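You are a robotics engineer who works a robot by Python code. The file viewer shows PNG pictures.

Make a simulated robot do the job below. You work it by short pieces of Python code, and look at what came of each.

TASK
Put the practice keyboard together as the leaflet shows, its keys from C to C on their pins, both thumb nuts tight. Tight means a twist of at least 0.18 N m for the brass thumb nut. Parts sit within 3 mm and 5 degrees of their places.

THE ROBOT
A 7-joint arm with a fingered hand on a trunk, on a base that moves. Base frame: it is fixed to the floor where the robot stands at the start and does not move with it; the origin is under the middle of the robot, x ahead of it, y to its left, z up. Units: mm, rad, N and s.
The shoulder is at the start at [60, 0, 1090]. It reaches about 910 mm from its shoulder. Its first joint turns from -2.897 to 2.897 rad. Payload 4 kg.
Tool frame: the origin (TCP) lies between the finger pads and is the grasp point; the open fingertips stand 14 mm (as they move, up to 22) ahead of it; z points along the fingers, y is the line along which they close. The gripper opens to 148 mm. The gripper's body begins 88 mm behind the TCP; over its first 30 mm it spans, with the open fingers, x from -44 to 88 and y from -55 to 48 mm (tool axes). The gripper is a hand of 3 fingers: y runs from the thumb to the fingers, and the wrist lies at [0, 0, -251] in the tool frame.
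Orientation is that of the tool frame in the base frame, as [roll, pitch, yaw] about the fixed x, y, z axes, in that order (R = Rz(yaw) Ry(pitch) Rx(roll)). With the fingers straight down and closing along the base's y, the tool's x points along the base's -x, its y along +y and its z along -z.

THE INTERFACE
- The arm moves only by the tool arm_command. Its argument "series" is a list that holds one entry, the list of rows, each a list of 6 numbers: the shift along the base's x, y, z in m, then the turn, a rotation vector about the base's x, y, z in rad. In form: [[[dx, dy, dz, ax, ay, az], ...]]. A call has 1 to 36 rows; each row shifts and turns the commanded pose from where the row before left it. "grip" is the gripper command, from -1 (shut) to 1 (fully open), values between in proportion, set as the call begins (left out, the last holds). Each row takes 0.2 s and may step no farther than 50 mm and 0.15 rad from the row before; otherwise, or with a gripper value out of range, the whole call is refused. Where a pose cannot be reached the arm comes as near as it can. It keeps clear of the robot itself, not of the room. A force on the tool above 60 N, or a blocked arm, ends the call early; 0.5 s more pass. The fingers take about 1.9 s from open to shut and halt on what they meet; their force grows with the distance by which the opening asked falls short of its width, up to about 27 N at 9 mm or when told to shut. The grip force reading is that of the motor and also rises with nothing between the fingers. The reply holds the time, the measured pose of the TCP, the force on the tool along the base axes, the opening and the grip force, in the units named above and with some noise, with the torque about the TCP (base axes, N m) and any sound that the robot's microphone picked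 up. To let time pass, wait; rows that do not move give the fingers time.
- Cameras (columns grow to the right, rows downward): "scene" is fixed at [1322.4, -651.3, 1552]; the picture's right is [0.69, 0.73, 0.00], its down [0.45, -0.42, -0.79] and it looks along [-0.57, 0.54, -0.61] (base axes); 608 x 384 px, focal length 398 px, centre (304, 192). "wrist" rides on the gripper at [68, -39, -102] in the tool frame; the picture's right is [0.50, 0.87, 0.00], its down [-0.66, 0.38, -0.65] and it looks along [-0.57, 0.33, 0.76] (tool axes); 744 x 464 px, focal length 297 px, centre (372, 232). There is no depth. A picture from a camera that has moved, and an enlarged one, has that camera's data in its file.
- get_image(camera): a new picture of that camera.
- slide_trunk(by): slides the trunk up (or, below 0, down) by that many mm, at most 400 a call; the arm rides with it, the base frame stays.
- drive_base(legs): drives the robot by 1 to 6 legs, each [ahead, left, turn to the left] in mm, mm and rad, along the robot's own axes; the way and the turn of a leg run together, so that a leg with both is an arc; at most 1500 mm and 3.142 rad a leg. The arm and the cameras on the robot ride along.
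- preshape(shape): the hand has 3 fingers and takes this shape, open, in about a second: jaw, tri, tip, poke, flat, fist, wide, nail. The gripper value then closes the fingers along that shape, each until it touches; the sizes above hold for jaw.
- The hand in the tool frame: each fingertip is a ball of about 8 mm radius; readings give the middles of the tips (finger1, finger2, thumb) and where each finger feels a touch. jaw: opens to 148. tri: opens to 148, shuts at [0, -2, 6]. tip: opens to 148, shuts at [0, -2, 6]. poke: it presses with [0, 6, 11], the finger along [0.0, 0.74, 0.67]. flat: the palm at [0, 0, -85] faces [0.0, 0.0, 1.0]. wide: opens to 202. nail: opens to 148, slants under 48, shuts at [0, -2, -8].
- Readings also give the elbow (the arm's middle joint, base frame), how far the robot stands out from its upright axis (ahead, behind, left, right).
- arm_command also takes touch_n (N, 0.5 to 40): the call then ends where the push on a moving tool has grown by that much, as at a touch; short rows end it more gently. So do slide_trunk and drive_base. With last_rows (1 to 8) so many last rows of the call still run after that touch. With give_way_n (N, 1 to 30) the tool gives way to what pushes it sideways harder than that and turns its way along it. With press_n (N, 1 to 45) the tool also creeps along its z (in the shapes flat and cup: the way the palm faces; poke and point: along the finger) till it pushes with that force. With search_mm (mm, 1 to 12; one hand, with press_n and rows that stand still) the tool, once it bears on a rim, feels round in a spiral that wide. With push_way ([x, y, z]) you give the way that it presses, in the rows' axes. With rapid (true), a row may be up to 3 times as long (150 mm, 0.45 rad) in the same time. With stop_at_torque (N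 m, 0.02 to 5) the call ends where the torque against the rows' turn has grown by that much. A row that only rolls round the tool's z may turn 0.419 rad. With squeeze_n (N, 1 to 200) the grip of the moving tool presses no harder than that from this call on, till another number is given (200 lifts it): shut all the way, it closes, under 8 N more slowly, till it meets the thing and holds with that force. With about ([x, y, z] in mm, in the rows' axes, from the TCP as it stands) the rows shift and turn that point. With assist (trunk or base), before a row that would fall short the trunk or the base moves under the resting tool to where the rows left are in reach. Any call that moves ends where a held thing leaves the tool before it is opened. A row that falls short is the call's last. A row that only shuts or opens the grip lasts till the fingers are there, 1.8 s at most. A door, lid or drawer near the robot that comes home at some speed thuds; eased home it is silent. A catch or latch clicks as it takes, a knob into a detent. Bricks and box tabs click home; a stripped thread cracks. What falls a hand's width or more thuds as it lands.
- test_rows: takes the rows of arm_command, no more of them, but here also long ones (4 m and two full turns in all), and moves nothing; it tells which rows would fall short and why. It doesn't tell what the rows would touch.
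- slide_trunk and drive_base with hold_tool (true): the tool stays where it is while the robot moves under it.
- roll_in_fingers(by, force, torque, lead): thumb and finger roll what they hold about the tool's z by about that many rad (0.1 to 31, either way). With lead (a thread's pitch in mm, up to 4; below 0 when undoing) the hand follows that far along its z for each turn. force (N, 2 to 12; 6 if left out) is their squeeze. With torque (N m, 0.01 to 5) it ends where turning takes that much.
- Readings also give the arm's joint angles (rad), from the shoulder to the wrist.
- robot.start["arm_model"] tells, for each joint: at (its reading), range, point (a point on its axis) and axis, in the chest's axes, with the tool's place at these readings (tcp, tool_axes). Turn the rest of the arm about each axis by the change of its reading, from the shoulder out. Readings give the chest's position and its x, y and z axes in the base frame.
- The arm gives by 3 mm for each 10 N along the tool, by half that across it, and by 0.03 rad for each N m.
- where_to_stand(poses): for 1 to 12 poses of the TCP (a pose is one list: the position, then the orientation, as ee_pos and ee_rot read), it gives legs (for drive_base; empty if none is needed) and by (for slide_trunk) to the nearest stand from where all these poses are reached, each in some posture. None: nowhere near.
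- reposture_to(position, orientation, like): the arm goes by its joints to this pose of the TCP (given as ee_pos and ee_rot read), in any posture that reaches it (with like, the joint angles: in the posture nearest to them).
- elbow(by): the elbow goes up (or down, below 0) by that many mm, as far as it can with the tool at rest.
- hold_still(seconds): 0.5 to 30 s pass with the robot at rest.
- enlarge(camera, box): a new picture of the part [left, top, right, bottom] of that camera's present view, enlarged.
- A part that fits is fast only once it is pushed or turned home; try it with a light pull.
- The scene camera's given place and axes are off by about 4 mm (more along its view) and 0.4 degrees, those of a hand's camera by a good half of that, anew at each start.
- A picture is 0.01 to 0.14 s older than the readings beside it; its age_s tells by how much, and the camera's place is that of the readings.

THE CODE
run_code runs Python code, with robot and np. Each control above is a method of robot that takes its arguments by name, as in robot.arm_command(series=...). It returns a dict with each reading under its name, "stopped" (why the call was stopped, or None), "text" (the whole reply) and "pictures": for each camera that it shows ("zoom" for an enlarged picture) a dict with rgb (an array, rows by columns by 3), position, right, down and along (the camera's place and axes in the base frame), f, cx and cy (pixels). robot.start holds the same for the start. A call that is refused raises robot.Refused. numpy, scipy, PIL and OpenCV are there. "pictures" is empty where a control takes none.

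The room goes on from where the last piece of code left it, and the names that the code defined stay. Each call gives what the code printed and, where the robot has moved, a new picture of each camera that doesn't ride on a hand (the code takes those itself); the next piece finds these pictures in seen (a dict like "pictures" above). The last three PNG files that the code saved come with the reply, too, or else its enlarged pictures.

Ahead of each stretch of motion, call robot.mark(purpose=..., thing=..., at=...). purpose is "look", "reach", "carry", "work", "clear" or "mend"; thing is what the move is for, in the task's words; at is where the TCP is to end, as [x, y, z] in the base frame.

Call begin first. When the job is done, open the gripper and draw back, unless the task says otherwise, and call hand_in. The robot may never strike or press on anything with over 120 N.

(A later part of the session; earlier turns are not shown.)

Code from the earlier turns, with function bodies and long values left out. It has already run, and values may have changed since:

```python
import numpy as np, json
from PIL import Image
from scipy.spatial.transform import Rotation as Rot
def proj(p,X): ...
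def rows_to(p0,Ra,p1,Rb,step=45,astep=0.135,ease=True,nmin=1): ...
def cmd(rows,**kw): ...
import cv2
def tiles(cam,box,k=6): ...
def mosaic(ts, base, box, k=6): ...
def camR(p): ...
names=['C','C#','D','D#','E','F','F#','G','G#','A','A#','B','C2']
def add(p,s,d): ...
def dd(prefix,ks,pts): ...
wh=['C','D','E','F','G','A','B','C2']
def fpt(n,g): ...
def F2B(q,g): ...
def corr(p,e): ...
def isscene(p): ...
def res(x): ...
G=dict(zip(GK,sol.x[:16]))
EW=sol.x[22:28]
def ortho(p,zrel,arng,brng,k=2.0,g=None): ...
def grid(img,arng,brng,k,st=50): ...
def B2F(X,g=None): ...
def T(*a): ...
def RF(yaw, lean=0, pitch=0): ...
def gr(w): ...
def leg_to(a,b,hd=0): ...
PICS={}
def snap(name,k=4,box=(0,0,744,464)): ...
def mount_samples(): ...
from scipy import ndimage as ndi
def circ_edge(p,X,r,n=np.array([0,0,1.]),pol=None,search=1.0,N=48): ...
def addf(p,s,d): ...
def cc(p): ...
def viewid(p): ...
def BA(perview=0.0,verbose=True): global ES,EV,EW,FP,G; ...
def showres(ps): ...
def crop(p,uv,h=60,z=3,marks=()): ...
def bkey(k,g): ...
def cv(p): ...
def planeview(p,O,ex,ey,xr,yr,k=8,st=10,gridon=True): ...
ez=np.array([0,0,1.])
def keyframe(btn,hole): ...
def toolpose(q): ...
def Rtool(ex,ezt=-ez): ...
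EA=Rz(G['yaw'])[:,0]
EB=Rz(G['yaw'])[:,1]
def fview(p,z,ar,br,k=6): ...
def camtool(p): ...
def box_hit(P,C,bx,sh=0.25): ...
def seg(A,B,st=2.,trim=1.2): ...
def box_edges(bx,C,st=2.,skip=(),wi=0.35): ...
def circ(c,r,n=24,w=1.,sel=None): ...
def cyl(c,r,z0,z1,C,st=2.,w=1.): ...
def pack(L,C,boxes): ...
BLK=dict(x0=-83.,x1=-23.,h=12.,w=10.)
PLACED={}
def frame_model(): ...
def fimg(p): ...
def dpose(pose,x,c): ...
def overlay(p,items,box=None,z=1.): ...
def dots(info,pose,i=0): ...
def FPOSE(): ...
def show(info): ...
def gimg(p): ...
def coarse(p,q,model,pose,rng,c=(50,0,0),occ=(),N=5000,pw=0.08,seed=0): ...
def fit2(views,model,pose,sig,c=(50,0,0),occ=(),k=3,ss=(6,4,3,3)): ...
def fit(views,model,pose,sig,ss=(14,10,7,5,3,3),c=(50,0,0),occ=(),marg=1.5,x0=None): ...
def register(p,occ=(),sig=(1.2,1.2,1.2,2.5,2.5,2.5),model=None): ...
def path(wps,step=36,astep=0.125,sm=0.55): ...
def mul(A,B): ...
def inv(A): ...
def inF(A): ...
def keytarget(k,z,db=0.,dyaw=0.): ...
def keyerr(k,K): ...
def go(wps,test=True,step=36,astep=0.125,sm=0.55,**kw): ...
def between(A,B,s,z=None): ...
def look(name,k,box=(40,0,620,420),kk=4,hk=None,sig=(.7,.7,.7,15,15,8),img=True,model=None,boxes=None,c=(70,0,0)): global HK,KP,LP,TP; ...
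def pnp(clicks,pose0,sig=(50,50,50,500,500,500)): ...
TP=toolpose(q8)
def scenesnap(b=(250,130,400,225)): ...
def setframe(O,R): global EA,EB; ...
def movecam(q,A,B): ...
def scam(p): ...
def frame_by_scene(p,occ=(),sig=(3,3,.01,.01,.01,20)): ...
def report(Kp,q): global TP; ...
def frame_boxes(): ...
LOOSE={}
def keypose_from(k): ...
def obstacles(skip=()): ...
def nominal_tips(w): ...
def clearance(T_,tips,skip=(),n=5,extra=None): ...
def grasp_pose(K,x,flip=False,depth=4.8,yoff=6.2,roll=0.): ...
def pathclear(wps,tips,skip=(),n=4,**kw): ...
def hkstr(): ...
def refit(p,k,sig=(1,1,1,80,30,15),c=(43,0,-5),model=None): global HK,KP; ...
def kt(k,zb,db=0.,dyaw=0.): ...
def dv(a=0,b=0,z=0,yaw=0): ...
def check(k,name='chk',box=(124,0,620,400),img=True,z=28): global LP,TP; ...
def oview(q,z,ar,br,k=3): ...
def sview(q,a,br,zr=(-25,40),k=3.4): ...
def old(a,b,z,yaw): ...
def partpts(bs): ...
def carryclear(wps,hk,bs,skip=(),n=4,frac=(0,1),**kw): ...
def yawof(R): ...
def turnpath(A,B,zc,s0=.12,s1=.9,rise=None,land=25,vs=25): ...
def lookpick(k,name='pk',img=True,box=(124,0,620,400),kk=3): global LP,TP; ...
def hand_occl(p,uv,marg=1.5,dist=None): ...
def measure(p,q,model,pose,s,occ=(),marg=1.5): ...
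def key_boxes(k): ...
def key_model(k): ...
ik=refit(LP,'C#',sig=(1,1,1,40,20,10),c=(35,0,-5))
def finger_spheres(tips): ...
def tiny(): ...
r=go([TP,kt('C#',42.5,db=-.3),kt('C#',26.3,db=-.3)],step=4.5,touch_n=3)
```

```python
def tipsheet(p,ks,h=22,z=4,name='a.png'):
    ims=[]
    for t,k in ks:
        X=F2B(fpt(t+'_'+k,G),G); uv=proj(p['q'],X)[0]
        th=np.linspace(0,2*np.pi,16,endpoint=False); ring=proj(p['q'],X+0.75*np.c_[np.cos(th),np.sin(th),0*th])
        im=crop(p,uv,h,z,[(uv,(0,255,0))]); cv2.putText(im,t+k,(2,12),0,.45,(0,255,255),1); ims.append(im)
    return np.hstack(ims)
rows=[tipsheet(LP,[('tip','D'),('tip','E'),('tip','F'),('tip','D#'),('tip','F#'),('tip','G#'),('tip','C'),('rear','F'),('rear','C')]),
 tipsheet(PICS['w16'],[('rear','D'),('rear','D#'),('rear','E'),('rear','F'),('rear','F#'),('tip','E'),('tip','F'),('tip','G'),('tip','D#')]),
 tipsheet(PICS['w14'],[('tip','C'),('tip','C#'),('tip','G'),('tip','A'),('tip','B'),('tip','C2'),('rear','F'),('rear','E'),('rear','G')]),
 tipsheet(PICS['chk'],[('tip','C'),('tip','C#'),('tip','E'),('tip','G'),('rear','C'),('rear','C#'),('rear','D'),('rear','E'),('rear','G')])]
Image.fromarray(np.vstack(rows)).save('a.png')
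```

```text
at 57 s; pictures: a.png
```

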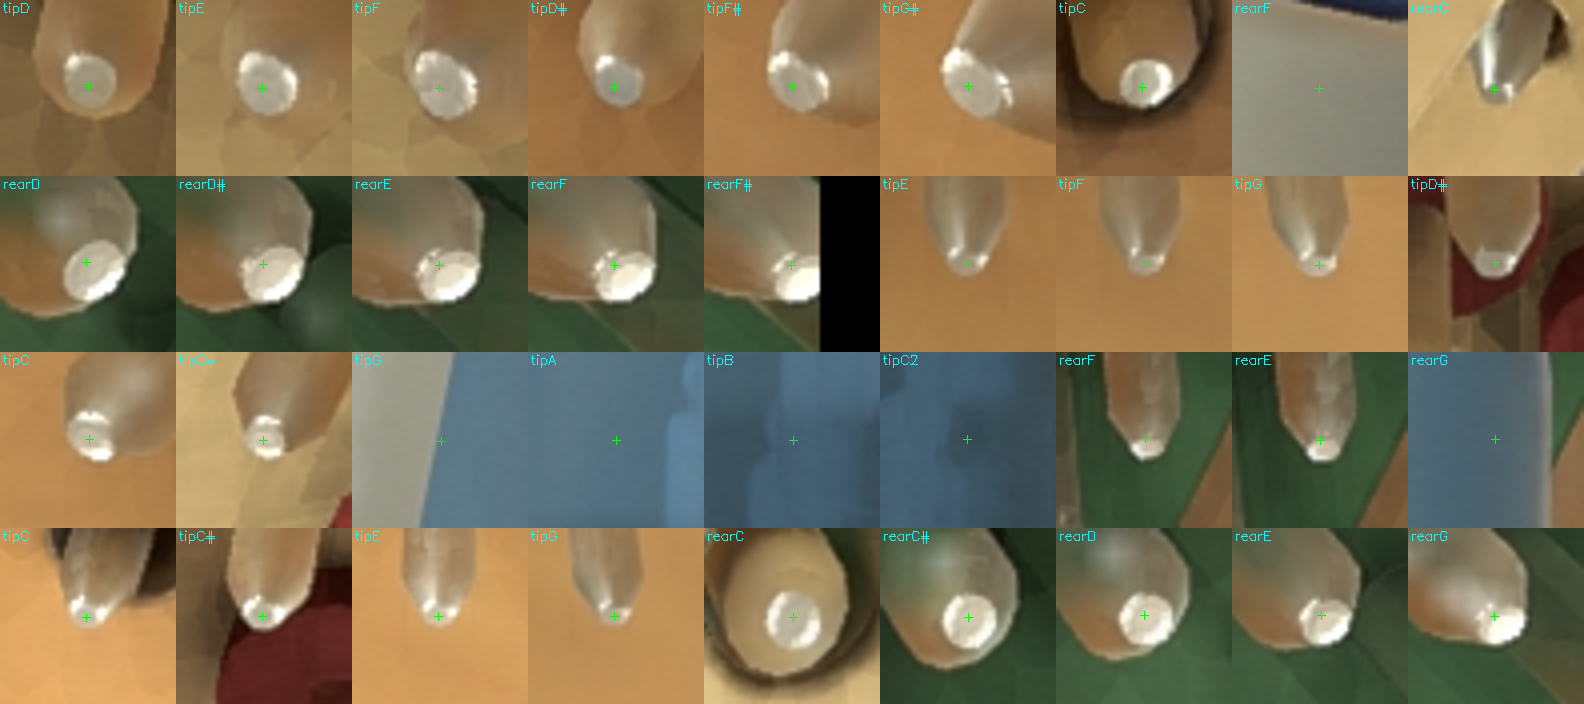

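```python
G['hr']=32.3
HKu=(np.array([35.45,-4.83,-0.9]),Rot.from_rotvec(np.array([-75,0,-4])/1000).as_matrix()@np.diag([-1,1,-1.])); HK=HKu
def kt(k,zb,db=0.,dyaw=0.,da=0.): 
    T_=mul(keytarget(k,zb+18,db,dyaw),inv(HK)); return T_[0]+EA*da,T_[1]
print(keyerr('C#',mul(TP,HK)))
r=go([TP,kt('C#',35,db=-.3,da=.5),kt('C#',26.3,db=-.3,da=.5)],step=3.5,astep=.01,touch_n=3); print(r['fingertips'],r.get('touch'))
look('h','C#',sig=(.6,.6,.6,15,15,8),c=(35,0,-5),box=(124,0,620,400)); print(hkstr())
```

```text
bal [-0.27 -0.75 37.58] rear [-0.27 -1.24 38.16] front b,z [-0.17 36.88] rot [-4.01 -6.38 -5.41]
t 58.3 pos [671.4, 52.1, 897.9] rot [-3.068, -0.006, -2.814] F [0.0, -0.2, -1.1] M [0.08, 0.02, -0.06] w 17.7 gf 15.3 stop stopped in row 5: the force on the tool changed by as much as was asked; the commanded pose now lies on the row's line, as far along as the tool got
   rows 5 joints [0.686, 0.721, 0.831, 1.829, -0.749, 0.939, -1.047]
[[4.9, 6.9, 2.2], [-4.7, 6.7, 2.2], [-0.4, -16.0, 5.4]] [None, [-3.2, 3.6, 4.3], [0.1, -11.8, 5.1]]
part  x [ -0.19   0.02   0.28   2.35  -9.28 -12.12] sd [0.21 0.07 0.29 2.4  1.94 0.56] n 329 med 0.41 inl 0.74 0.74
frame x [ 0.73  0.49  0.36  0.3   0.99 -0.58] sd [0.19 0.22 0.21 1.47 1.39 0.51] n 365 med 0.90 inl 0.76 0.7
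bal [-0.26 -0.56 31.32] rear [-0.26 -1.59 31.8 ] front b,z [ 0.67 30.74] rot [  4.07  -5.32 -11.42]
in hand [35.69 -4.4  -0.89] [-77.36  -8.82   8.46]
at 58 s; pictures: scene, a.png
```

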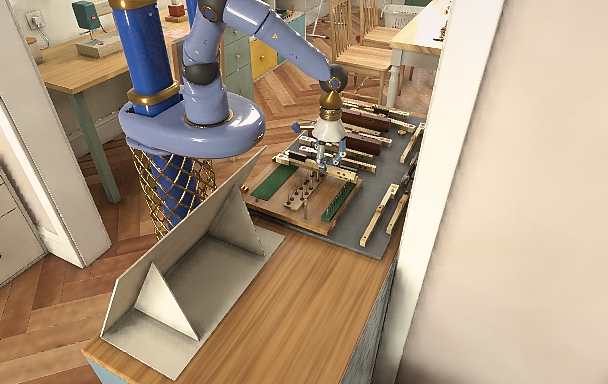

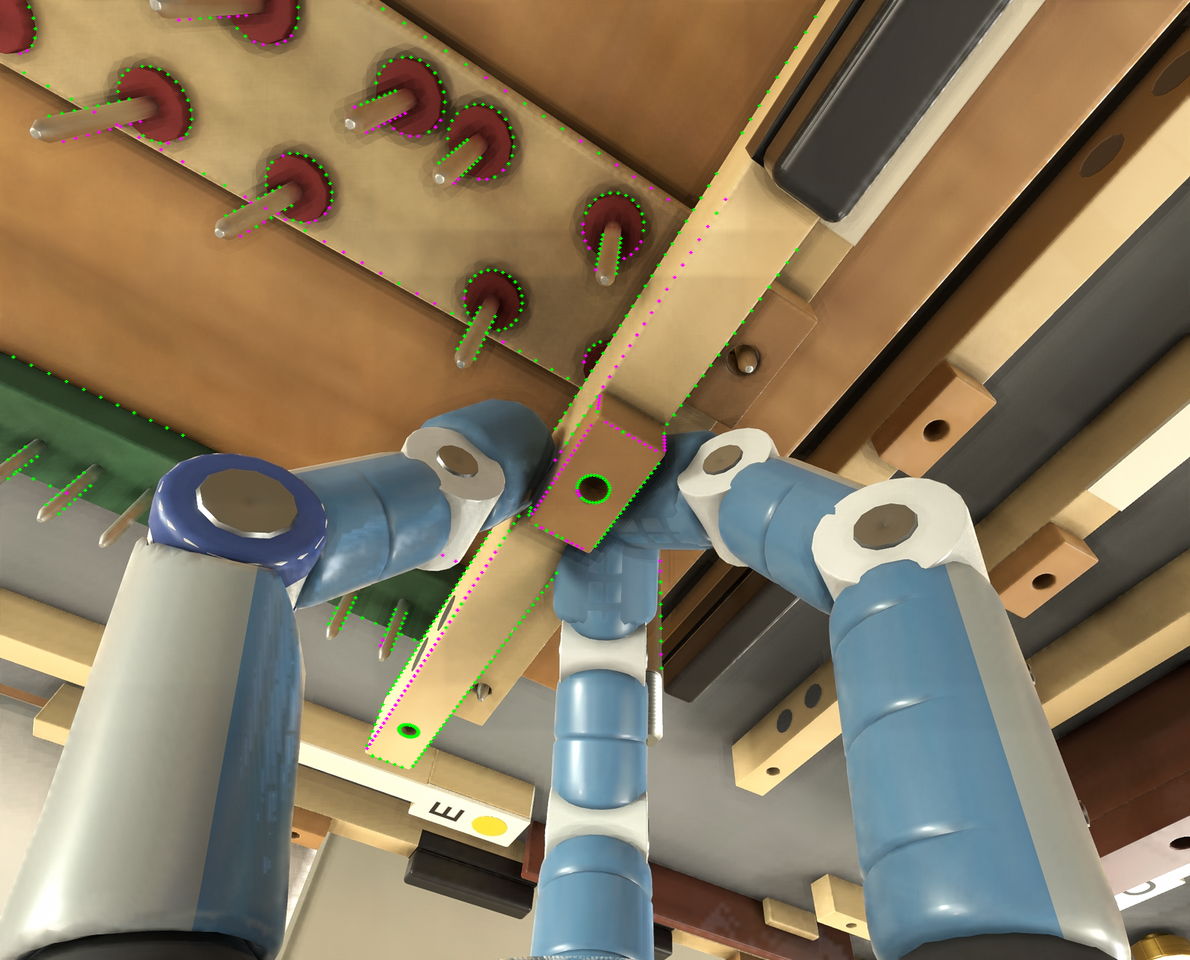

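```python
r=go([TP,kt('C#',32.3,db=-.2,da=.3),kt('C#',26.3,db=-.2,da=.3)],step=3,astep=.006,touch_n=5); print(r['fingertips'],r.get('touch'))
look('h','C#',sig=(.6,.6,.6,15,15,8),c=(35,0,-5),box=(124,0,620,400),img=False); print(hkstr()); tiny()
```

```text
t 60.0 pos [672.8, 53.0, 899.6] rot [-3.071, -0.012, -2.805] F [0.6, -0.9, 0.3] M [0.15, 0.01, -0.13] w 17.8 gf 15.2 stop stopped in row 6: the force on the tool changed by as much as was asked; the commanded pose now lies on the row's line, as far along as the tool got
   rows 6 joints [0.684, 0.726, 0.833, 1.82, -0.747, 0.949, -1.061]
[[4.9, 6.9, 2.2], [-4.7, 6.7, 2.2], [-0.4, -16.0, 5.4]] [None, [-3.1, 3.0, 5.0], [0.0, -11.3, 5.2]]
part  x [-0.03  0.04  0.    0.89  1.25 -7.09] sd [0.21 0.07 0.29 2.42 1.97 0.57] n 330 med 0.43 inl 0.73 0.75
frame x [-0.5   0.52  0.99 -0.94  2.2   2.78] sd [0.2  0.23 0.21 1.52 1.44 0.52] n 356 med 0.89 inl 0.73 0.68
bal [ 0.27 -0.57 31.71] rear [ 0.28 -1.44 31.4 ] front b,z [ 0.48 32.08] rot [ 5.9   3.42 -9.63]
in hand [35.72 -4.12 -0.95] [-78.29  -7.3   15.49]
at 60 s; pictures: scene, t.png
```

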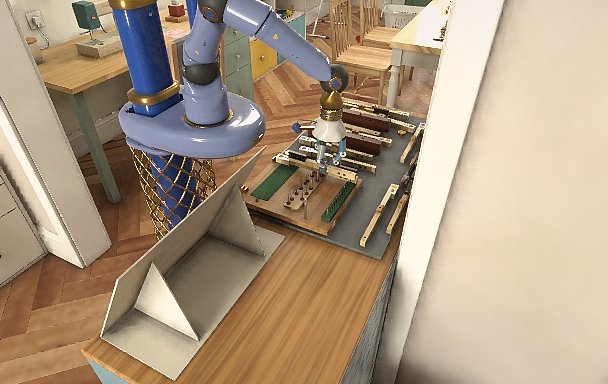

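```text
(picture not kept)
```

```python
def rot_about(T_,piv,rv):
    D=Rot.from_rotvec(rv).as_matrix(); return piv+D@(T_[0]-piv),D@T_[1]
piv=F2B([25,bkey('C#',G),31.5],G)
T1=rot_about(TP,piv,EA*0.10); T1=(T1[0]+EB*.2+ez*.3,T1[1]); T2=(T1[0]-ez*4.8,T1[1])
print(clearance(TP,r['fingertips'],n=2,skip=['pin C#']),clearance(T2,r['fingertips'],n=3,skip=['pin C#']),clearance(T2,nominal_tips(22),n=3,skip=['pin C#']))
r=go([TP,T1,T2],step=2.5,astep=.04,touch_n=6); print(r['fingertips'],r.get('touch'))
look('h','C#',sig=(.6,.6,.6,30,15,10),c=(35,0,-5),box=(124,0,620,400)); print(hkstr())
```

```text
[('stud/f2', 1.0), ('pin D#/th', 8.5)] [('stud/f2', 3.8), ('pin D#/th', 4.9), ('key C/f2', 5.8)] [('key C/f1', -0.5), ('key C/f2', 1.9), ('stud/f2', 3.2)]
t 61.5 pos [672.7, 51.9, 895.6] rot [3.124, -0.013, -2.797] F [0.3, 0.3, -0.3] M [-0.04, -0.01, -0.02] w 17.8 gf 15.0 stop None
   rows 6 joints [0.754, 0.757, 0.869, 1.812, -0.695, 0.927, -1.143]
[[4.9, 6.9, 2.2], [-4.7, 6.7, 2.2], [-0.4, -16.0, 5.4]] [None, [-2.8, 4.0, 3.9], [-0.4, -11.3, 4.5]]
part  x [ 0.05 -0.01  0.03 -5.35  4.86 11.34] sd [0.21 0.07 0.3  2.51 2.   0.56] n 323 med 0.44 inl 0.75 0.71
frame x [0.5  0.8  0.6  0.1  0.9  0.06] sd [0.2  0.22 0.19 1.48 1.5  0.54] n 321 med 0.85 inl 0.72 0.69
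bal [ 0.69  0.46 28.07] rear [ 0.7   1.   27.26] front b,z [-0.19 29.04] rot [89.93  9.12  5.7 ]
in hand [35.65 -4.51 -1.13] [-72.93  -2.85   3.99]
at 61 s; pictures: scene, a.png
```

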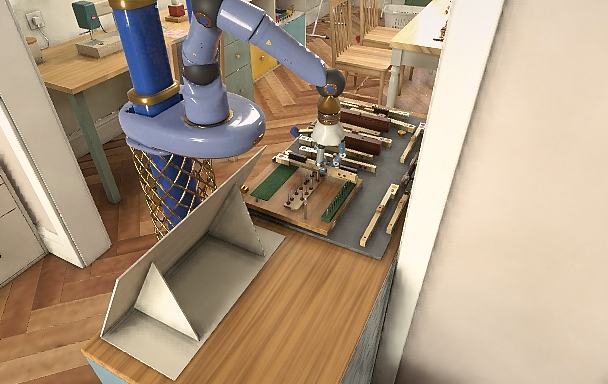

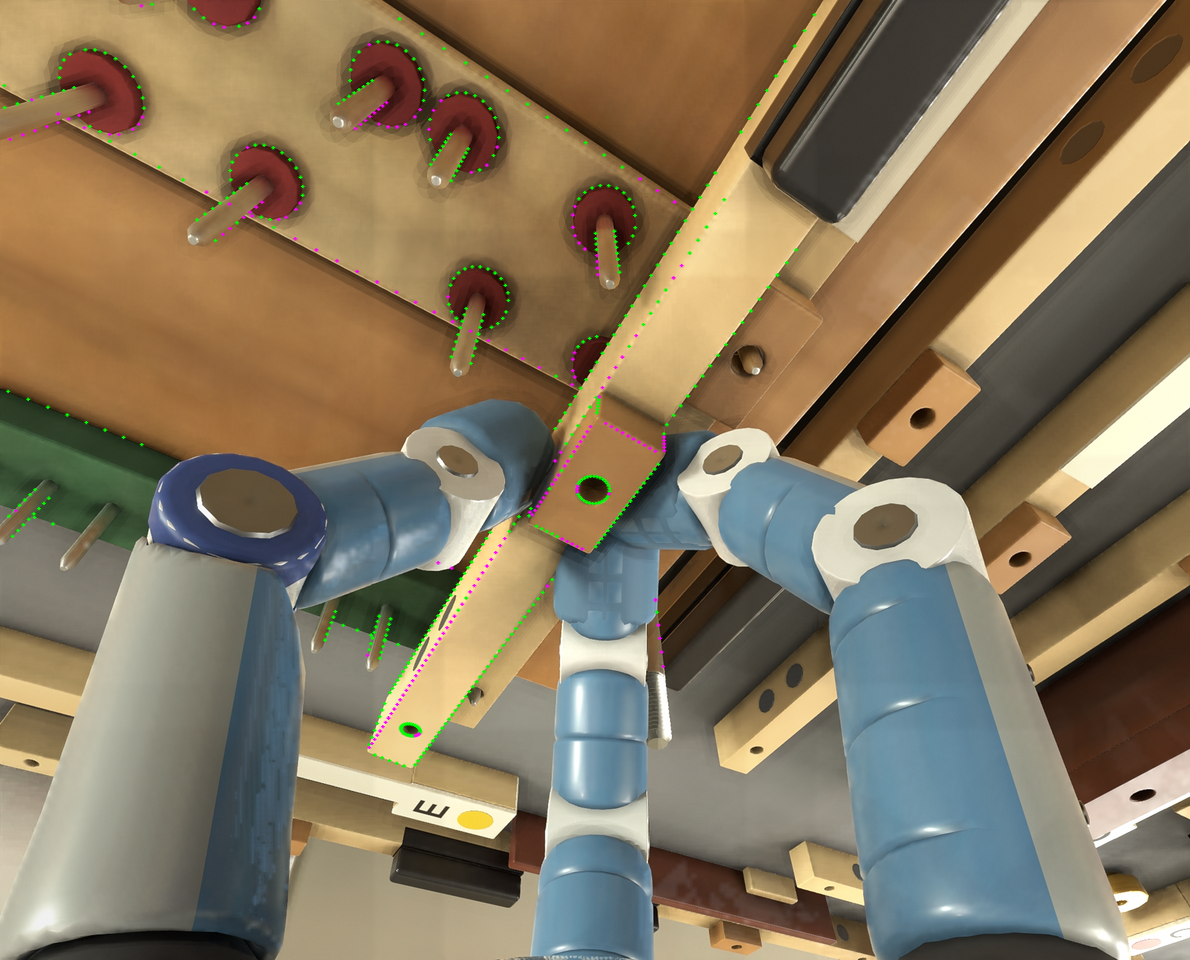

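```python
robot.mark(purpose='clear',thing='black key for C sharp',at=list(TP[0]+ez*24))
r=cmd([dv(),dv(0,0,4),dv(0,0,10),dv(0,0,10)],grip=gr(22)); print(r['fingertips'],r.get('touch'))
check('C#')
```

```text
t 63.2 pos [673.3, 52.3, 918.4] rot [3.124, -0.011, -2.795] F [0.6, -0.1, -0.3] M [-0.01, 0.01, 0.01] w 21.9 gf 0.1 stop None
[[16.8, 9.5, 5.9], [-16.1, 9.7, 6.0], [-0.6, -18.6, 5.9]] None
frame x [-0.26 -0.04  0.12 -0.66  0.82 -0.31] sd [0.24 0.27 0.24 1.63 1.54 0.53] n 340 med 0.84 inl 0.75
key x [ -0.07   0.07  -0.7   -0.27 -11.17   9.12] sd [0.26 0.13 0.47 3.22 3.59 0.99] n 272 med 0.58 inl 0.74 0.68
C# bal [ 0.14 -0.17  9.02] rear [ 0.13  0.65 10.03] front b,z [-1.15  7.82] rot [ -0.27 -11.17   9.12]
at 63 s; pictures: scene, a.png
```

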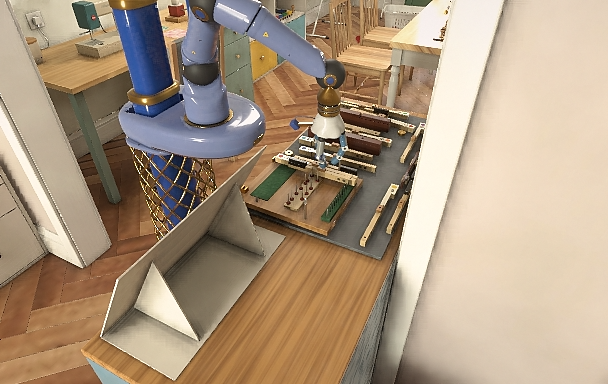

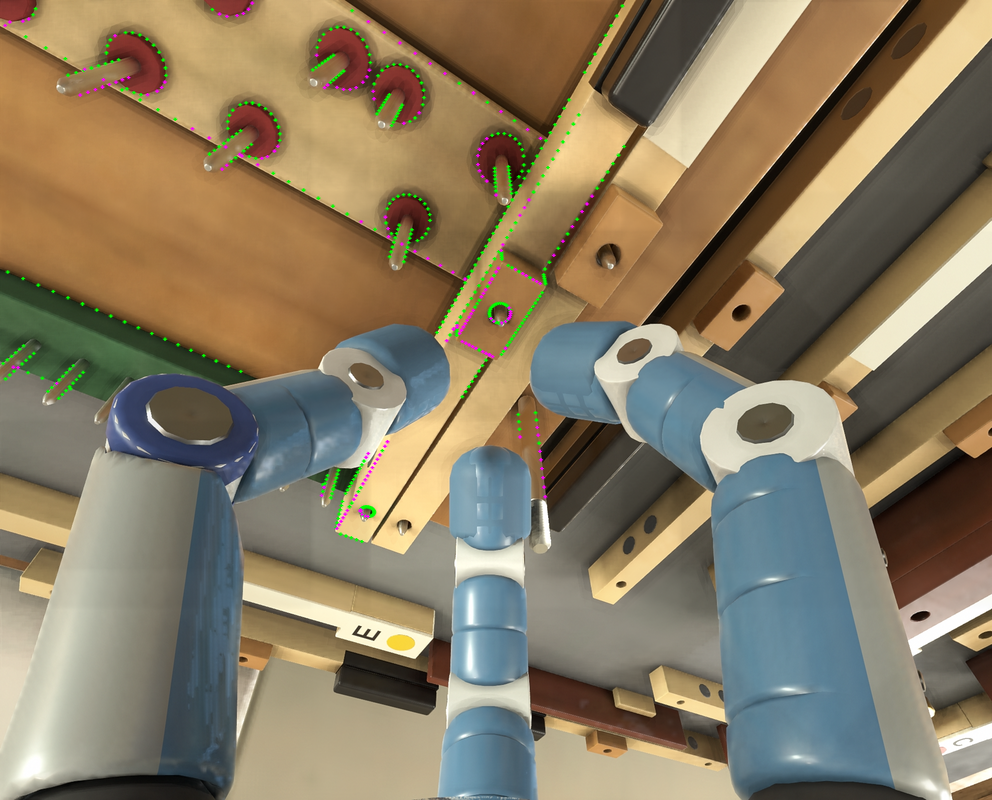

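```python
_fs=finger_spheres
def finger_spheres(tips):
    s=_fs(tips); i=np.arange(len(s))%31; s[:,3]+=np.where(i>=30,0,np.where(i>=20,1.5*(29-i)/9,1.5)); return s
Tg=grasp_pose(LOOSE['D'][0],55,flip=False,depth=5)
wps=turnpath(TP,Tg,88,rise=12,land=45,s0=.15,s1=.85)
print(yawof(TP[1]),yawof(Tg[1]),pathclear(wps,nominal_tips(31)))
hk=mul(inv(Tg),LOOSE['D'][0])
for z in(27,25): print(z,clearance(mul(keytarget('D',z+18),inv(hk)),[[11,7,6],[-11,7,6],[0,-18,6]],n=3),clearance(mul(keytarget('D',z+18),inv(hk)),nominal_tips(23),n=3))
robot.mark(purpose='reach',thing='D key',at=list(Tg[0]))
r=go(wps,grip=gr(31)); print(Tg[0])
K,HK=lookpick('D',img=False); tiny()
```

```text
0.6375535489914066 0.9749438384516793 [('D/th', 2.6), ('stud/f2', 4.0), ('mat/f1', 4.4), ('ch1/th', 4.7)]
27 [('key C#/th', 3.4), ('pin D#/f2', 4.8), ('stud/th', 5.5)] [('pin D#/f2', 0.8), ('key C#/th', 3.4), ('stud/th', 4.9)]
25 [('key C#/th', 1.4), ('pin D#/f2', 3.7), ('stud/th', 4.5)] [('pin D#/f2', -0.1), ('key C#/th', 1.4), ('stud/th', 3.9)]
t 66.6 pos [498.1, 313.8, 846.9] rot [3.133, -0.003, -2.793] F [-0.1, -0.5, -0.9] M [0.03, -0.02, -0.02] w 29.4 gf 0.2 stop None
   rows 15 joints [-0.003, 0.82, 0.78, 1.848, -0.78, 0.808, -0.38]
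[498.71 313.08 848.04]
x [ 0.18 -0.21  1.   -4.86  3.99 -4.92] sd [0.04 0.04 0.1  2.33 2.24 0.74] n 439 med 0.37 inl 0.97 0.91 key in tool [-54.85  -7.51  -0.55] [ 2.38 -6.17  4.12]
at 67 s; pictures: scene, t.png
```

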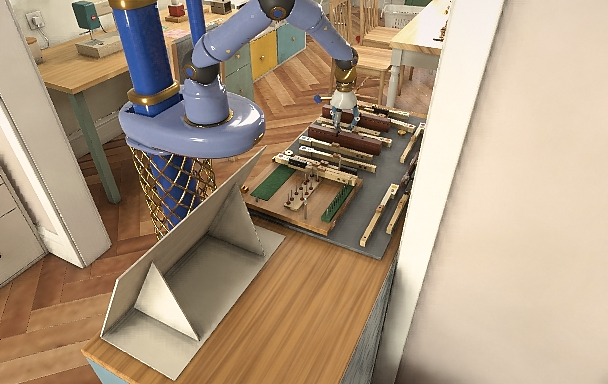

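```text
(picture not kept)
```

```python
r=cmd([[0]*6],grip=-1,squeeze_n=10); print(r['fingertips'],r.get('touch'))
del LOOSE['D']
robot.mark(purpose='carry',thing='D key',at=list(kt('D',27)[0]))
r=go([TP,(TP[0]+ez*30,TP[1])],step=14); print(r['fingertips'],r.get('touch'))
def lookheld(k,sig=(1.5,1.5,1.2,50,70,20),c=(55,0,-5),img=False,model=None,box=(124,0,620,400),kk=3):
    global TP,HK,LP,KP
    p=snap('hh',kk,box); LP=p; q=corr(p,EW); p['q']=q; TP=toolpose(q); KP,ik=fit2([(p,q)],model or key_model(k),mul(TP,HK),sig,c=c); HK=mul(inv(TP),KP)
    print(show(ik),round(ik['sc'],2),hkstr())
    if img: Image.fromarray(overlay(p,dots(ik,KP),None,.6*4/kk*.85)).save('a.png')
    else: tiny()
lookheld('D',img=True)
```

```text
t 67.7 pos [498.0, 314.0, 846.4] rot [3.133, -0.003, -2.793] F [-0.2, 0.5, 0.5] M [0.02, -0.02, 0.0] w 15.2 gf 3.3 stop None
[[8.0, 6.3, 6.8], [-14.0, 7.7, 6.4], [0.4, -18.8, 6.2]] [[8.0, -1.2, 6.7], None, [0.9, -13.6, 6.2]]
t 69.0 pos [499.3, 313.8, 878.6] rot [3.133, -0.003, -2.793] F [-0.4, -0.2, -0.8] M [0.02, 0.01, 0.0] w 14.3 gf 10.5 stop None
   rows 4 joints [0.03, 0.764, 0.827, 1.84, -0.723, 0.866, -0.422]
[[4.3, 4.8, 4.9], [-7.5, 5.9, 3.2], [0.0, -18.6, 6.2]] [[2.2, 2.7, 4.7], None, [0.6, -14.7, 5.5]]
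x [ -0.97  -0.22   1.78 -85.88 -68.81 -33.45] sd [0.04 0.04 0.12 2.4  1.88 0.64] n 395 med 0.24 inl 0.90 0.78 in hand [-56.    -9.4    1.54] [-83.75  62.42  37.38]
at 69 s; pictures: scene, a.png
```

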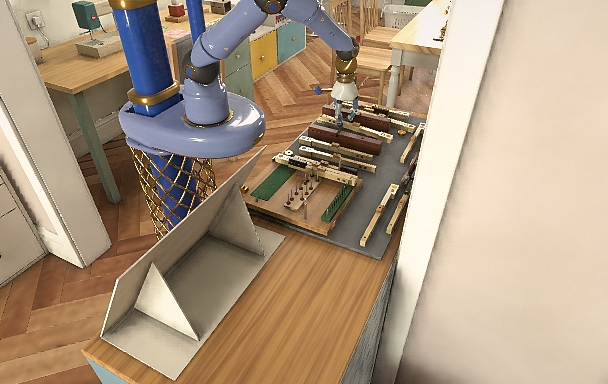

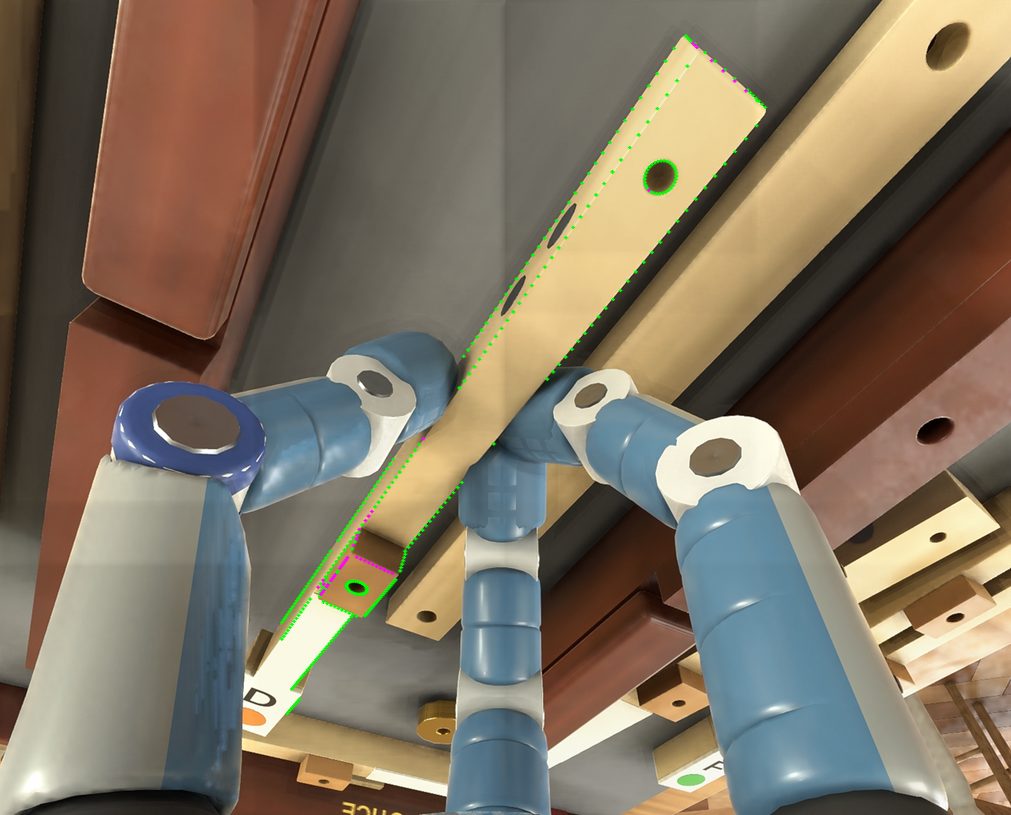

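```python
Tg=kt('D',53,db=-.4)
wps=turnpath(TP,Tg,118,s0=.08,s1=.9,land=20,rise=50)
print(pathclear(wps,r['fingertips']),carryclear(wps,HK,key_boxes('D')))
r=go(wps,squeeze_n=14,astep=.14); print(r['fingertips'],r.get('touch'))
look('h','D',sig=(1.5,1.5,1.2,40,40,25),c=(55,0,-5),box=(124,0,620,400)); print(hkstr())
```

```text
[('stud/th', 21.1), ('pin D#/f2', 24.3), ('key C#/th', 24.5), ('ch1/th', 27.5)] [('stud', 15.5), ('pin D', 29.8), ('pin C#', 30.2), ('pin D#', 30.7)]
t 74.8 pos [700.9, 33.9, 916.6] rot [-3.056, 0.064, 0.369] F [-0.2, 0.1, 0.0] M [-0.02, 0.0, -0.02] w 14.7 gf 13.7 stop None
   rows 27 joints [0.332, 0.634, 0.187, 1.627, -0.047, 0.969, 1.4]
[[4.3, 4.8, 4.9], [-6.3, 4.7, 2.6], [0.0, -18.6, 6.2]] [[1.8, 2.5, 5.8], None, [-0.3, -14.2, 5.3]]
part  x [-0.4  -0.12 -0.29 26.8   0.32 30.78] sd [0.04 0.03 0.11 1.85 1.79 0.5 ] n 406 med 0.41 inl 0.81 0.79
frame x [-1.33 -0.11  0.5  -0.49 -0.76  0.35] sd [0.19 0.24 0.3  1.51 1.21 0.54] n 373 med 0.47 inl 0.95 0.73
bal [ 0.75 -3.05 51.28] rear [ 0.71  0.03 51.14] front b,z [-6.53 51.44] rot [26.2   1.6  26.65]
in hand [-56.42  -7.45   1.7 ] [-57.9   61.29   5.8 ]
at 75 s; pictures: scene, a.png
```

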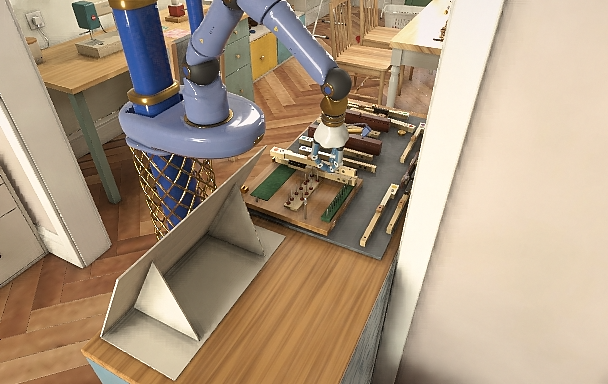

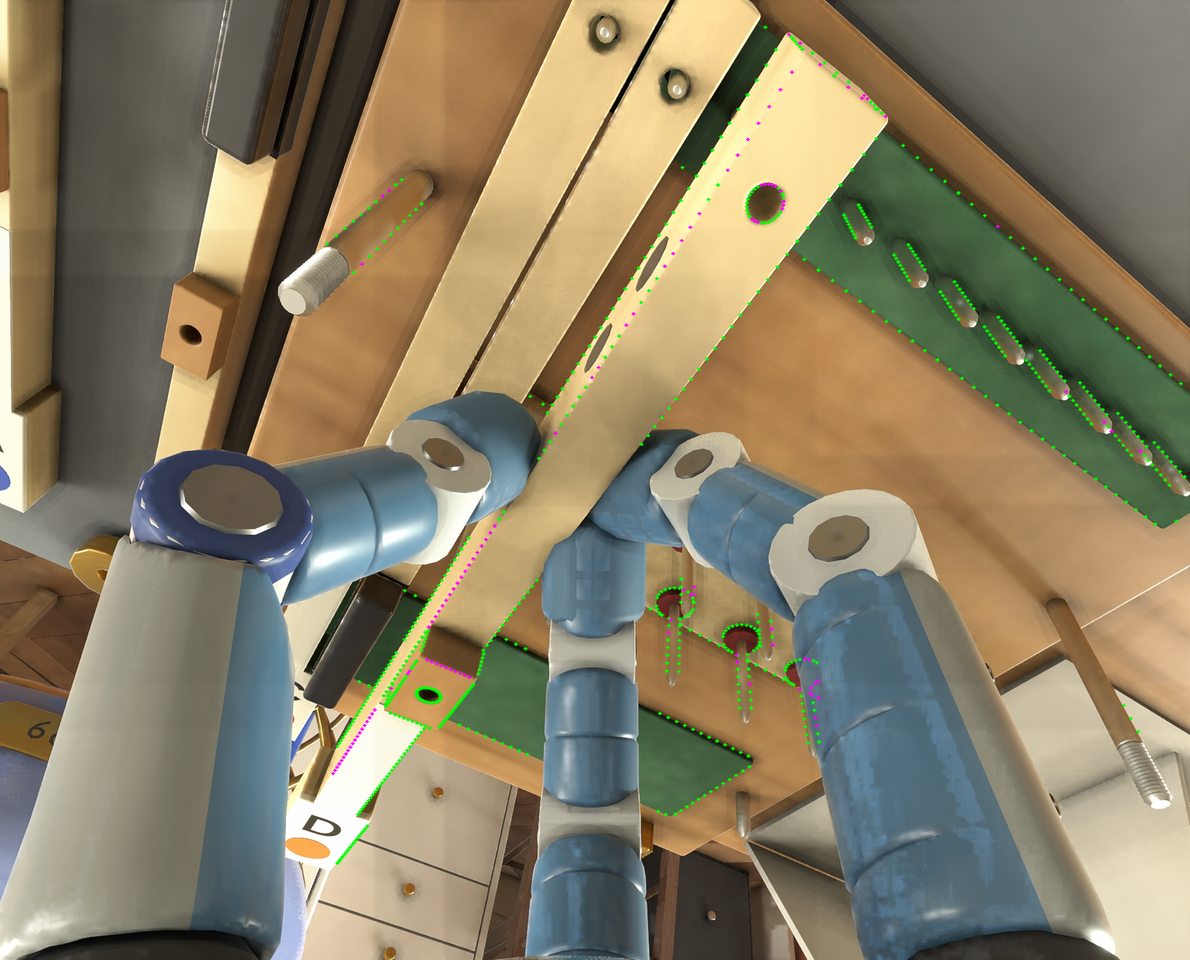

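```python
def neigh(ks,p=None):
    p=p or LP
    for k in ks:
        occ=[(keytarget(j,28),key_boxes(j)) for j in PLACED if j in names and j!=k]
        if HELD: occ.append((KP,key_boxes(HELD)))
        try:
            K,ik=fit2([(p,p['q'])],key_model(k),keytarget(k,27.8),(.5,.6,.4,10,4,6),occ=occ); print('  ',k,keyerr(k,K),'n',ik['n'],'inl %.2f'%ik['inl'])
        except Exception as e: print(k,e)
HELD='D'; neigh(['C','C#'])
def kt2(k,zb,bal=0.,rear=0.,da=0.):
    xb=25 if '#' in k else 0; yaw=(rear-bal)/(115-xb); return kt(k,zb,bal-yaw*xb,np.degrees(yaw),da)
r=go([TP,kt2('D',45,-.4,0,.2),kt2('D',35.5,-.4,0,.2)],step=4.5,astep=.025,touch_n=5); print(r['fingertips'],r.get('touch'))
look('h','D',sig=(.6,.6,.6,15,15,10),c=(55,0,-5),box=(124,0,620,400),img=False); print(hkstr()); tiny()
```

```text
C bal [-0.61 -0.29 10.09] rear [-0.62  0.12 10.26] front b,z [-0.76  9.88] rot [ 0.93 -1.55  3.58] n 113 inl 0.82
   C# bal [-0.42 -0.54  9.88] rear [-0.43  0.36  9.78] front b,z [-1.61 10.  ] rot [3.29 1.13 9.91] n 132 inl 0.82
t 76.3 pos [698.4, 33.4, 902.1] rot [-3.081, 0.063, 0.345] F [-0.1, 0.7, 0.3] M [0.01, -0.01, 0.01] w 14.8 gf 13.9 stop None
   rows 5 joints [0.302, 0.648, 0.166, 1.651, -0.063, 0.923, 1.445]
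[[4.3, 4.8, 4.9], [-6.3, 4.7, 2.6], [0.6, -18.3, 5.1]] [[1.7, 2.0, 5.0], None, [0.0, -13.5, 5.3]]
part  x [ 0.24 -0.13  0.41  5.78 -4.34  2.75] sd [0.03 0.03 0.1  1.83 1.54 0.48] n 405 med 0.38 inl 0.83 0.79
frame x [-0.52  1.19  0.39  0.9   0.19 -0.32] sd [0.17 0.21 0.29 1.47 1.18 0.57] n 361 med 0.61 inl 0.92 0.75
bal [-0.47 -0.62 36.34] rear [-0.49  0.25 36.55] front b,z [-1.61 36.11] rot [ 7.77 -1.74  7.58]
in hand [-56.22  -7.15   1.5 ] [-52.22  65.56   2.74]
at 76 s; pictures: scene, t.png
```

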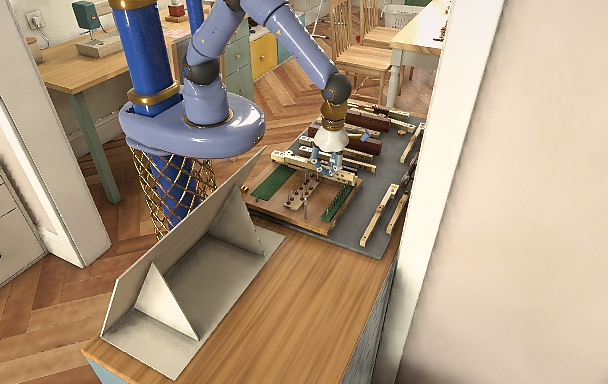

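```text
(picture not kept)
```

```python
def engaged(k,K,zb):
    O,R=mul(inv(FPOSE()),K); xb=25 if '#' in k else 0
    b=O+R@[xb,0,-18]-[xb,bkey(k,G),0]; r=O+R@[115,0,-18]-[115,bkey(k,G),0]
    return r[2]<29.5 and b[2]<33 and np.hypot(*r[:2])<1.6 and np.hypot(*b[:2])<1.6
def release(k,thing,w=23,da=0,db=0):
    global HELD
    robot.mark(purpose='clear',thing=thing,at=list(TP[0]+ez*24))
    r=cmd([dv(da,db),dv(0,0,4),dv(0,0,10),dv(0,0,10)],grip=gr(w)); HELD=None
    check(k)
r=go([TP,kt2('D',26.3,-.4,0.1,0)],step=4,touch_n=5); print(r['fingertips'],r.get('touch'))
look('h','D',sig=(.6,.6,.6,15,15,10),c=(55,0,-5),box=(124,0,620,400),img=False); print(hkstr()); tiny()
print(clearance(TP,nominal_tips(23)))
if engaged('D',KP,27): release('D','D key',da=1.5)
```

```text
t 77.6 pos [699.3, 35.5, 891.7] rot [-3.093, 0.066, 0.344] F [0.6, -0.2, 0.0] M [0.04, -0.01, 0.02] w 14.8 gf 13.7 stop None
   rows 4 joints [0.311, 0.668, 0.188, 1.653, -0.099, 0.904, 1.478]
[[4.3, 4.8, 4.9], [-6.3, 4.7, 2.6], [0.6, -18.3, 5.1]] [[2.9, 1.8, 5.2], None, [-0.6, -12.9, 4.9]]
part  x [ 0.04  0.01  0.03 -0.33 -8.62 -2.13] sd [0.03 0.03 0.1  2.05 1.56 0.52] n 387 med 0.43 inl 0.76 0.73
frame x [ 0.4   0.1   0.52 -1.19 -1.04  2.1 ] sd [0.15 0.19 0.26 1.39 1.09 0.55] n 373 med 0.60 inl 0.90 0.73
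bal [ 0.22  0.18 26.42] rear [ 0.2   0.65 27.24] front b,z [-0.35 25.49] rot [-4.88 -7.1   4.11]
in hand [-56.19  -7.26   1.95] [-52.5   74.24   4.66]
[('key C#/th', 1.1), ('pin D#/f2', 1.3), ('key C/th', 4.3), ('stud/th', 4.4), ('pin C#/th', 21.0)]
t 78.9 pos [702.0, 35.6, 917.6] rot [-3.093, 0.066, 0.344] F [0.2, -0.2, -0.7] M [0.01, -0.01, 0.0] w 23.1 gf 0.1 stop None
frame x [-1.09  0.56  0.33  0.12 -1.74  1.1 ] sd [0.17 0.2  0.27 1.28 1.12 0.47] n 493 med 0.51 inl 0.91
key x [ 0.66 -0.22  0.33 -3.26 -0.3   6.86] sd [0.04 0.04 0.13 5.77 0.97 0.41] n 335 med 0.35 inl 0.88 0.79
D bal [ 0.66 -0.62 10.32] rear [ 0.66  0.16 10.35] front b,z [-1.52 10.28] rot [-3.26 -0.3   6.86]
at 79 s; pictures: scene, t.png, a.png
```

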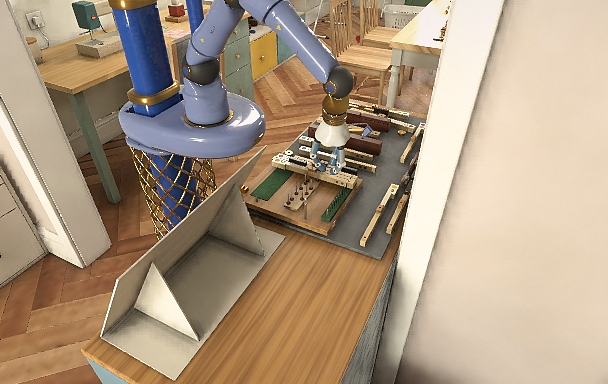

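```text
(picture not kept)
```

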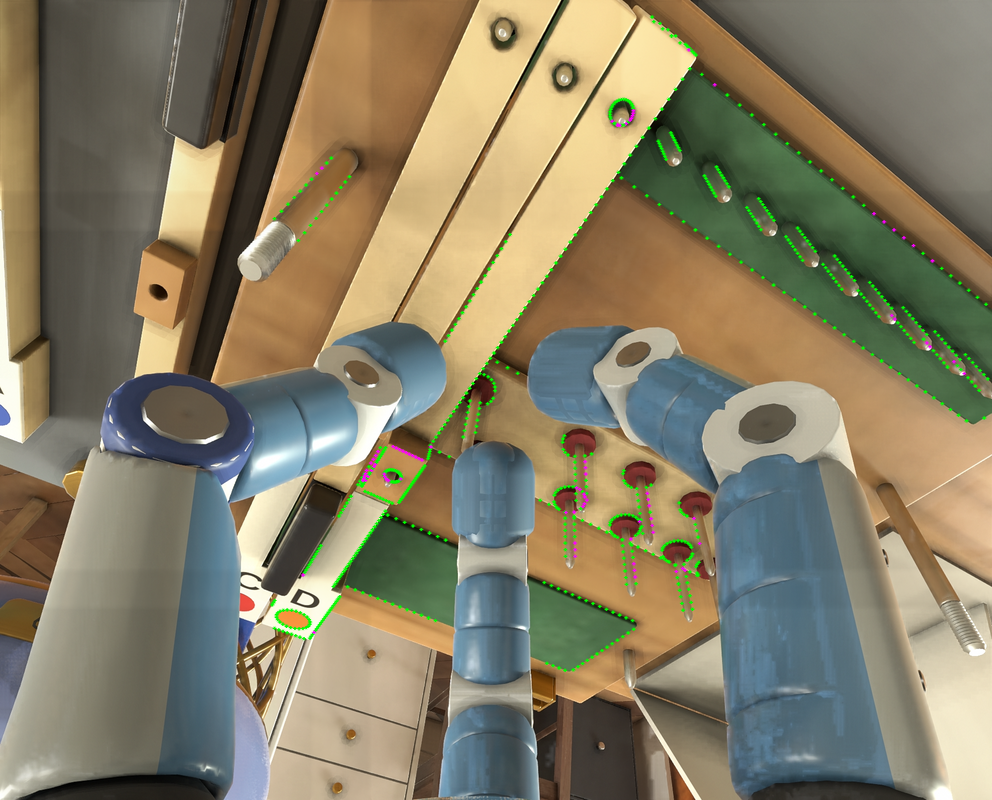

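```python
def top_grasp(K,x=-45,zc=7.6,roll=0.,yoff=5.3):
    # Option A: tool x toward the key's front; the thumb's centre zc above the key's top
    T_=grasp_pose(K,x,flip=True,depth=-zc,yoff=yoff)
    if roll:
        piv=T_[0]+T_[1]@[0,-21,6]; T_=rot_about(T_,piv,T_[1][:,0]*np.radians(roll))
    return T_
K=LOOSE['K5'][0]
for roll in(0,3,-3):
    Tg=top_grasp(K,zc=8.2,roll=roll); print(roll,[(K[1].T@(Tg[0]+Tg[1]@t-K[0])).round(1) for t in nominal_tips(26)],clearance(Tg,nominal_tips(26)))
Tg=top_grasp(K,zc=8.2,roll=3); Th=(Tg[0]+ez*14,Tg[1])
wps=turnpath(TP,Th,90,rise=12,land=25,s0=.12,s1=.88)
print(yawof(TP[1]),yawof(Tg[1]),pathclear(wps,nominal_tips(26)))
robot.mark(purpose='reach',thing='black key for D sharp',at=list(Tg[0]))
r=go(wps,grip=gr(26),step=42); print(r['fingertips'])
K,HK=lookpick('K5',kk=4)
KF_,ik=fit2([(LP,LP['q'])],key_model('F'),mul(mul(K,inv(LOOSE['K5'][0])),LOOSE['F'][0]),(1,1,.5,10,4,6),occ=[(K,key_boxes('K5'))]); print(show(ik),mul(inv(K),KF_)[0])
```

```text
0 [array([-63.2,  15.8,   7.7]), array([-26.8,  15.8,   7.7]), array([-45. , -15.7,   7.7])] [('F/th', -0.7), ('K5/th', 2.4), ('C2/f2', 6.1), ('C2/f1', 7.2), ('mat/f1', 17.6)]
3 [array([-63.2,  15.8,   6.1]), array([-26.8,  15.8,   6.1]), array([-45. , -15.7,   7.7])] [('F/th', -0.7), ('K5/th', 2.4), ('K5/f2', 3.2), ('C2/f2', 5.3), ('C2/f1', 6.4)]
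-3 [array([-63.2,  15.8,   9.3]), array([-26.8,  15.8,   9.3]), array([-45. , -15.7,   7.7])] [('F/th', -0.7), ('K5/th', 2.4), ('C2/f2', 7.1), ('C2/f1', 8.0), ('mat/th', 17.6)]
-179.37696761369818 -179.21320495145858 [('K5/f1', 4.6), ('stud/th', 6.0), ('stud/f1', 6.8), ('F/th', 8.1)]
t 82.7 pos [504.1, 510.7, 874.4] rot [-3.089, 0.001, 0.341] F [-0.5, -0.7, 0.4] M [-0.02, -0.01, -0.02] w 25.9 gf 0.1 stop None
   rows 17 joints [-0.661, 1.065, 0.211, 0.942, -0.162, 1.114, 2.403]
[[18.3, 11.1, 6.0], [-18.8, 9.9, 6.2], [0.1, -21.4, 5.9]]
x [ 2.28  0.67  0.05  2.84 -1.06 -1.71] sd [0.11 0.04 0.11 2.26 1.12 0.46] n 376 med 0.24 inl 0.93 0.84 key in tool [-43.91  -2.34  26.63] [-54.89   1.92  -3.15]
x [ 0.   -0.17  0.25 -8.28  1.73 -2.05] sd [1.   0.06 0.47 3.7  3.58 0.46] n 174 med 0.26 inl 0.77 [-23.   -21.87   0.34]
at 83 s; pictures: scene, a.png
```

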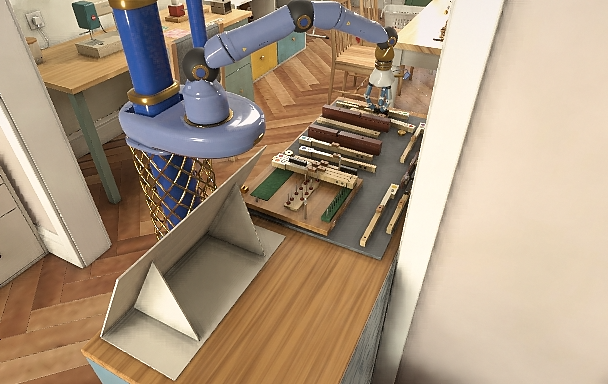

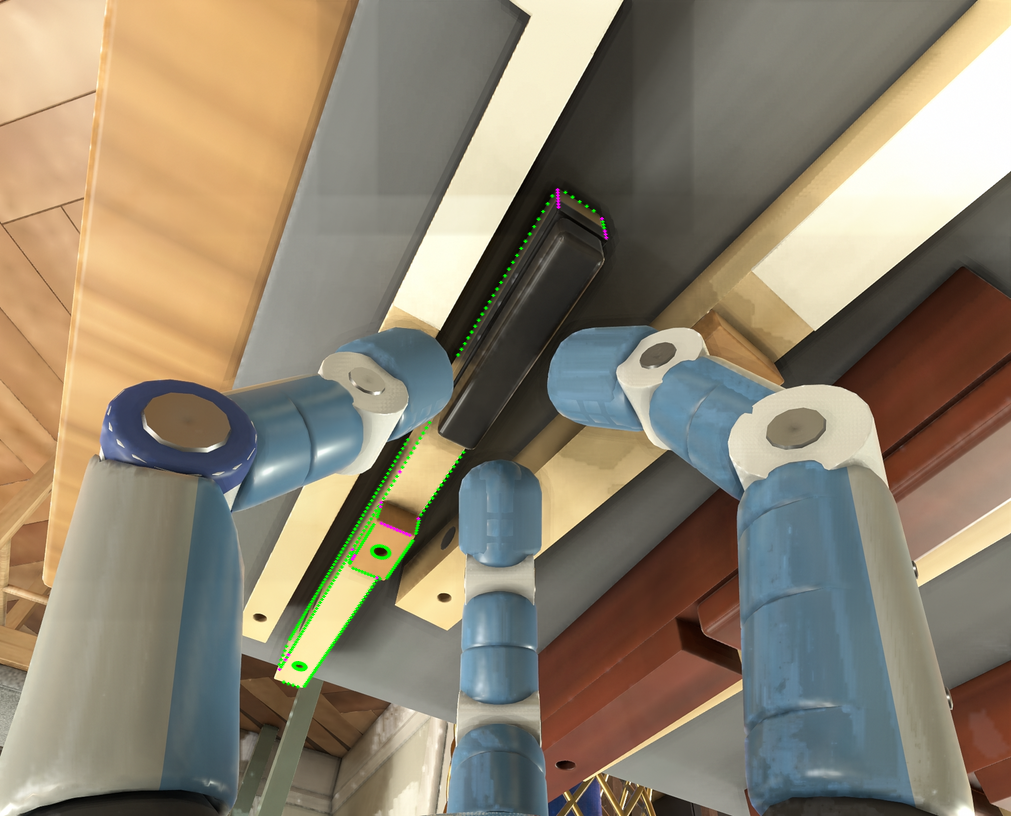

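```python
dq=mul(K,inv(LOOSE['K5'][0]))
Tg=top_grasp(K,x=-45,zc=8.0,roll=3,yoff=6.2)
r=go([TP,(Tg[0]+ez*7,Tg[1]),Tg],step=6); print(r.get('touch'))
r=cmd([[0]*6]*2,grip=-1,squeeze_n=18); print(r['fingertips'],r.get('touch'))
HK=mul(inv(Tg),K); TP=Tg; print(hkstr())
lookheld('K5',sig=(1.5,1.5,1.2,60,20,20),c=(-45,0,7),kk=4,img=True)
```

```text
t 84.0 pos [508.6, 507.7, 859.6] rot [-3.086, -0.006, 0.342] F [0.7, 0.7, 0.4] M [-0.02, 0.01, 0.02] w 26.3 gf 0.2 stop None
   rows 4 joints [-0.654, 1.073, 0.206, 0.97, -0.164, 1.068, 2.398]
[None, None, [-4.6, -21.4, 11.9]]
t 85.3 pos [508.5, 507.7, 859.7] rot [-3.086, -0.006, 0.342] F [0.4, 0.2, -0.1] M [0.01, 0.01, 0.01] w 12.9 gf 9.9 stop None
[[7.7, 6.4, 7.1], [-14.2, 8.6, 5.2], [0.2, -19.4, 6.9]] [[7.8, -1.3, 8.8], None, [-0.4, -12.0, 6.1]]
in hand [-45.    -5.83  12.67] [-55.2   -1.06   0.03]
x [ 2.53  0.11  0.22  3.74 -3.9   0.52] sd [0.11 0.1  0.46 2.33 6.21 1.21] n 303 med 0.27 inl 0.92 0.83 in hand [-47.56  -5.69  12.26] [-58.94  -4.97  -0.39]
at 85 s; pictures: scene, a.png
```

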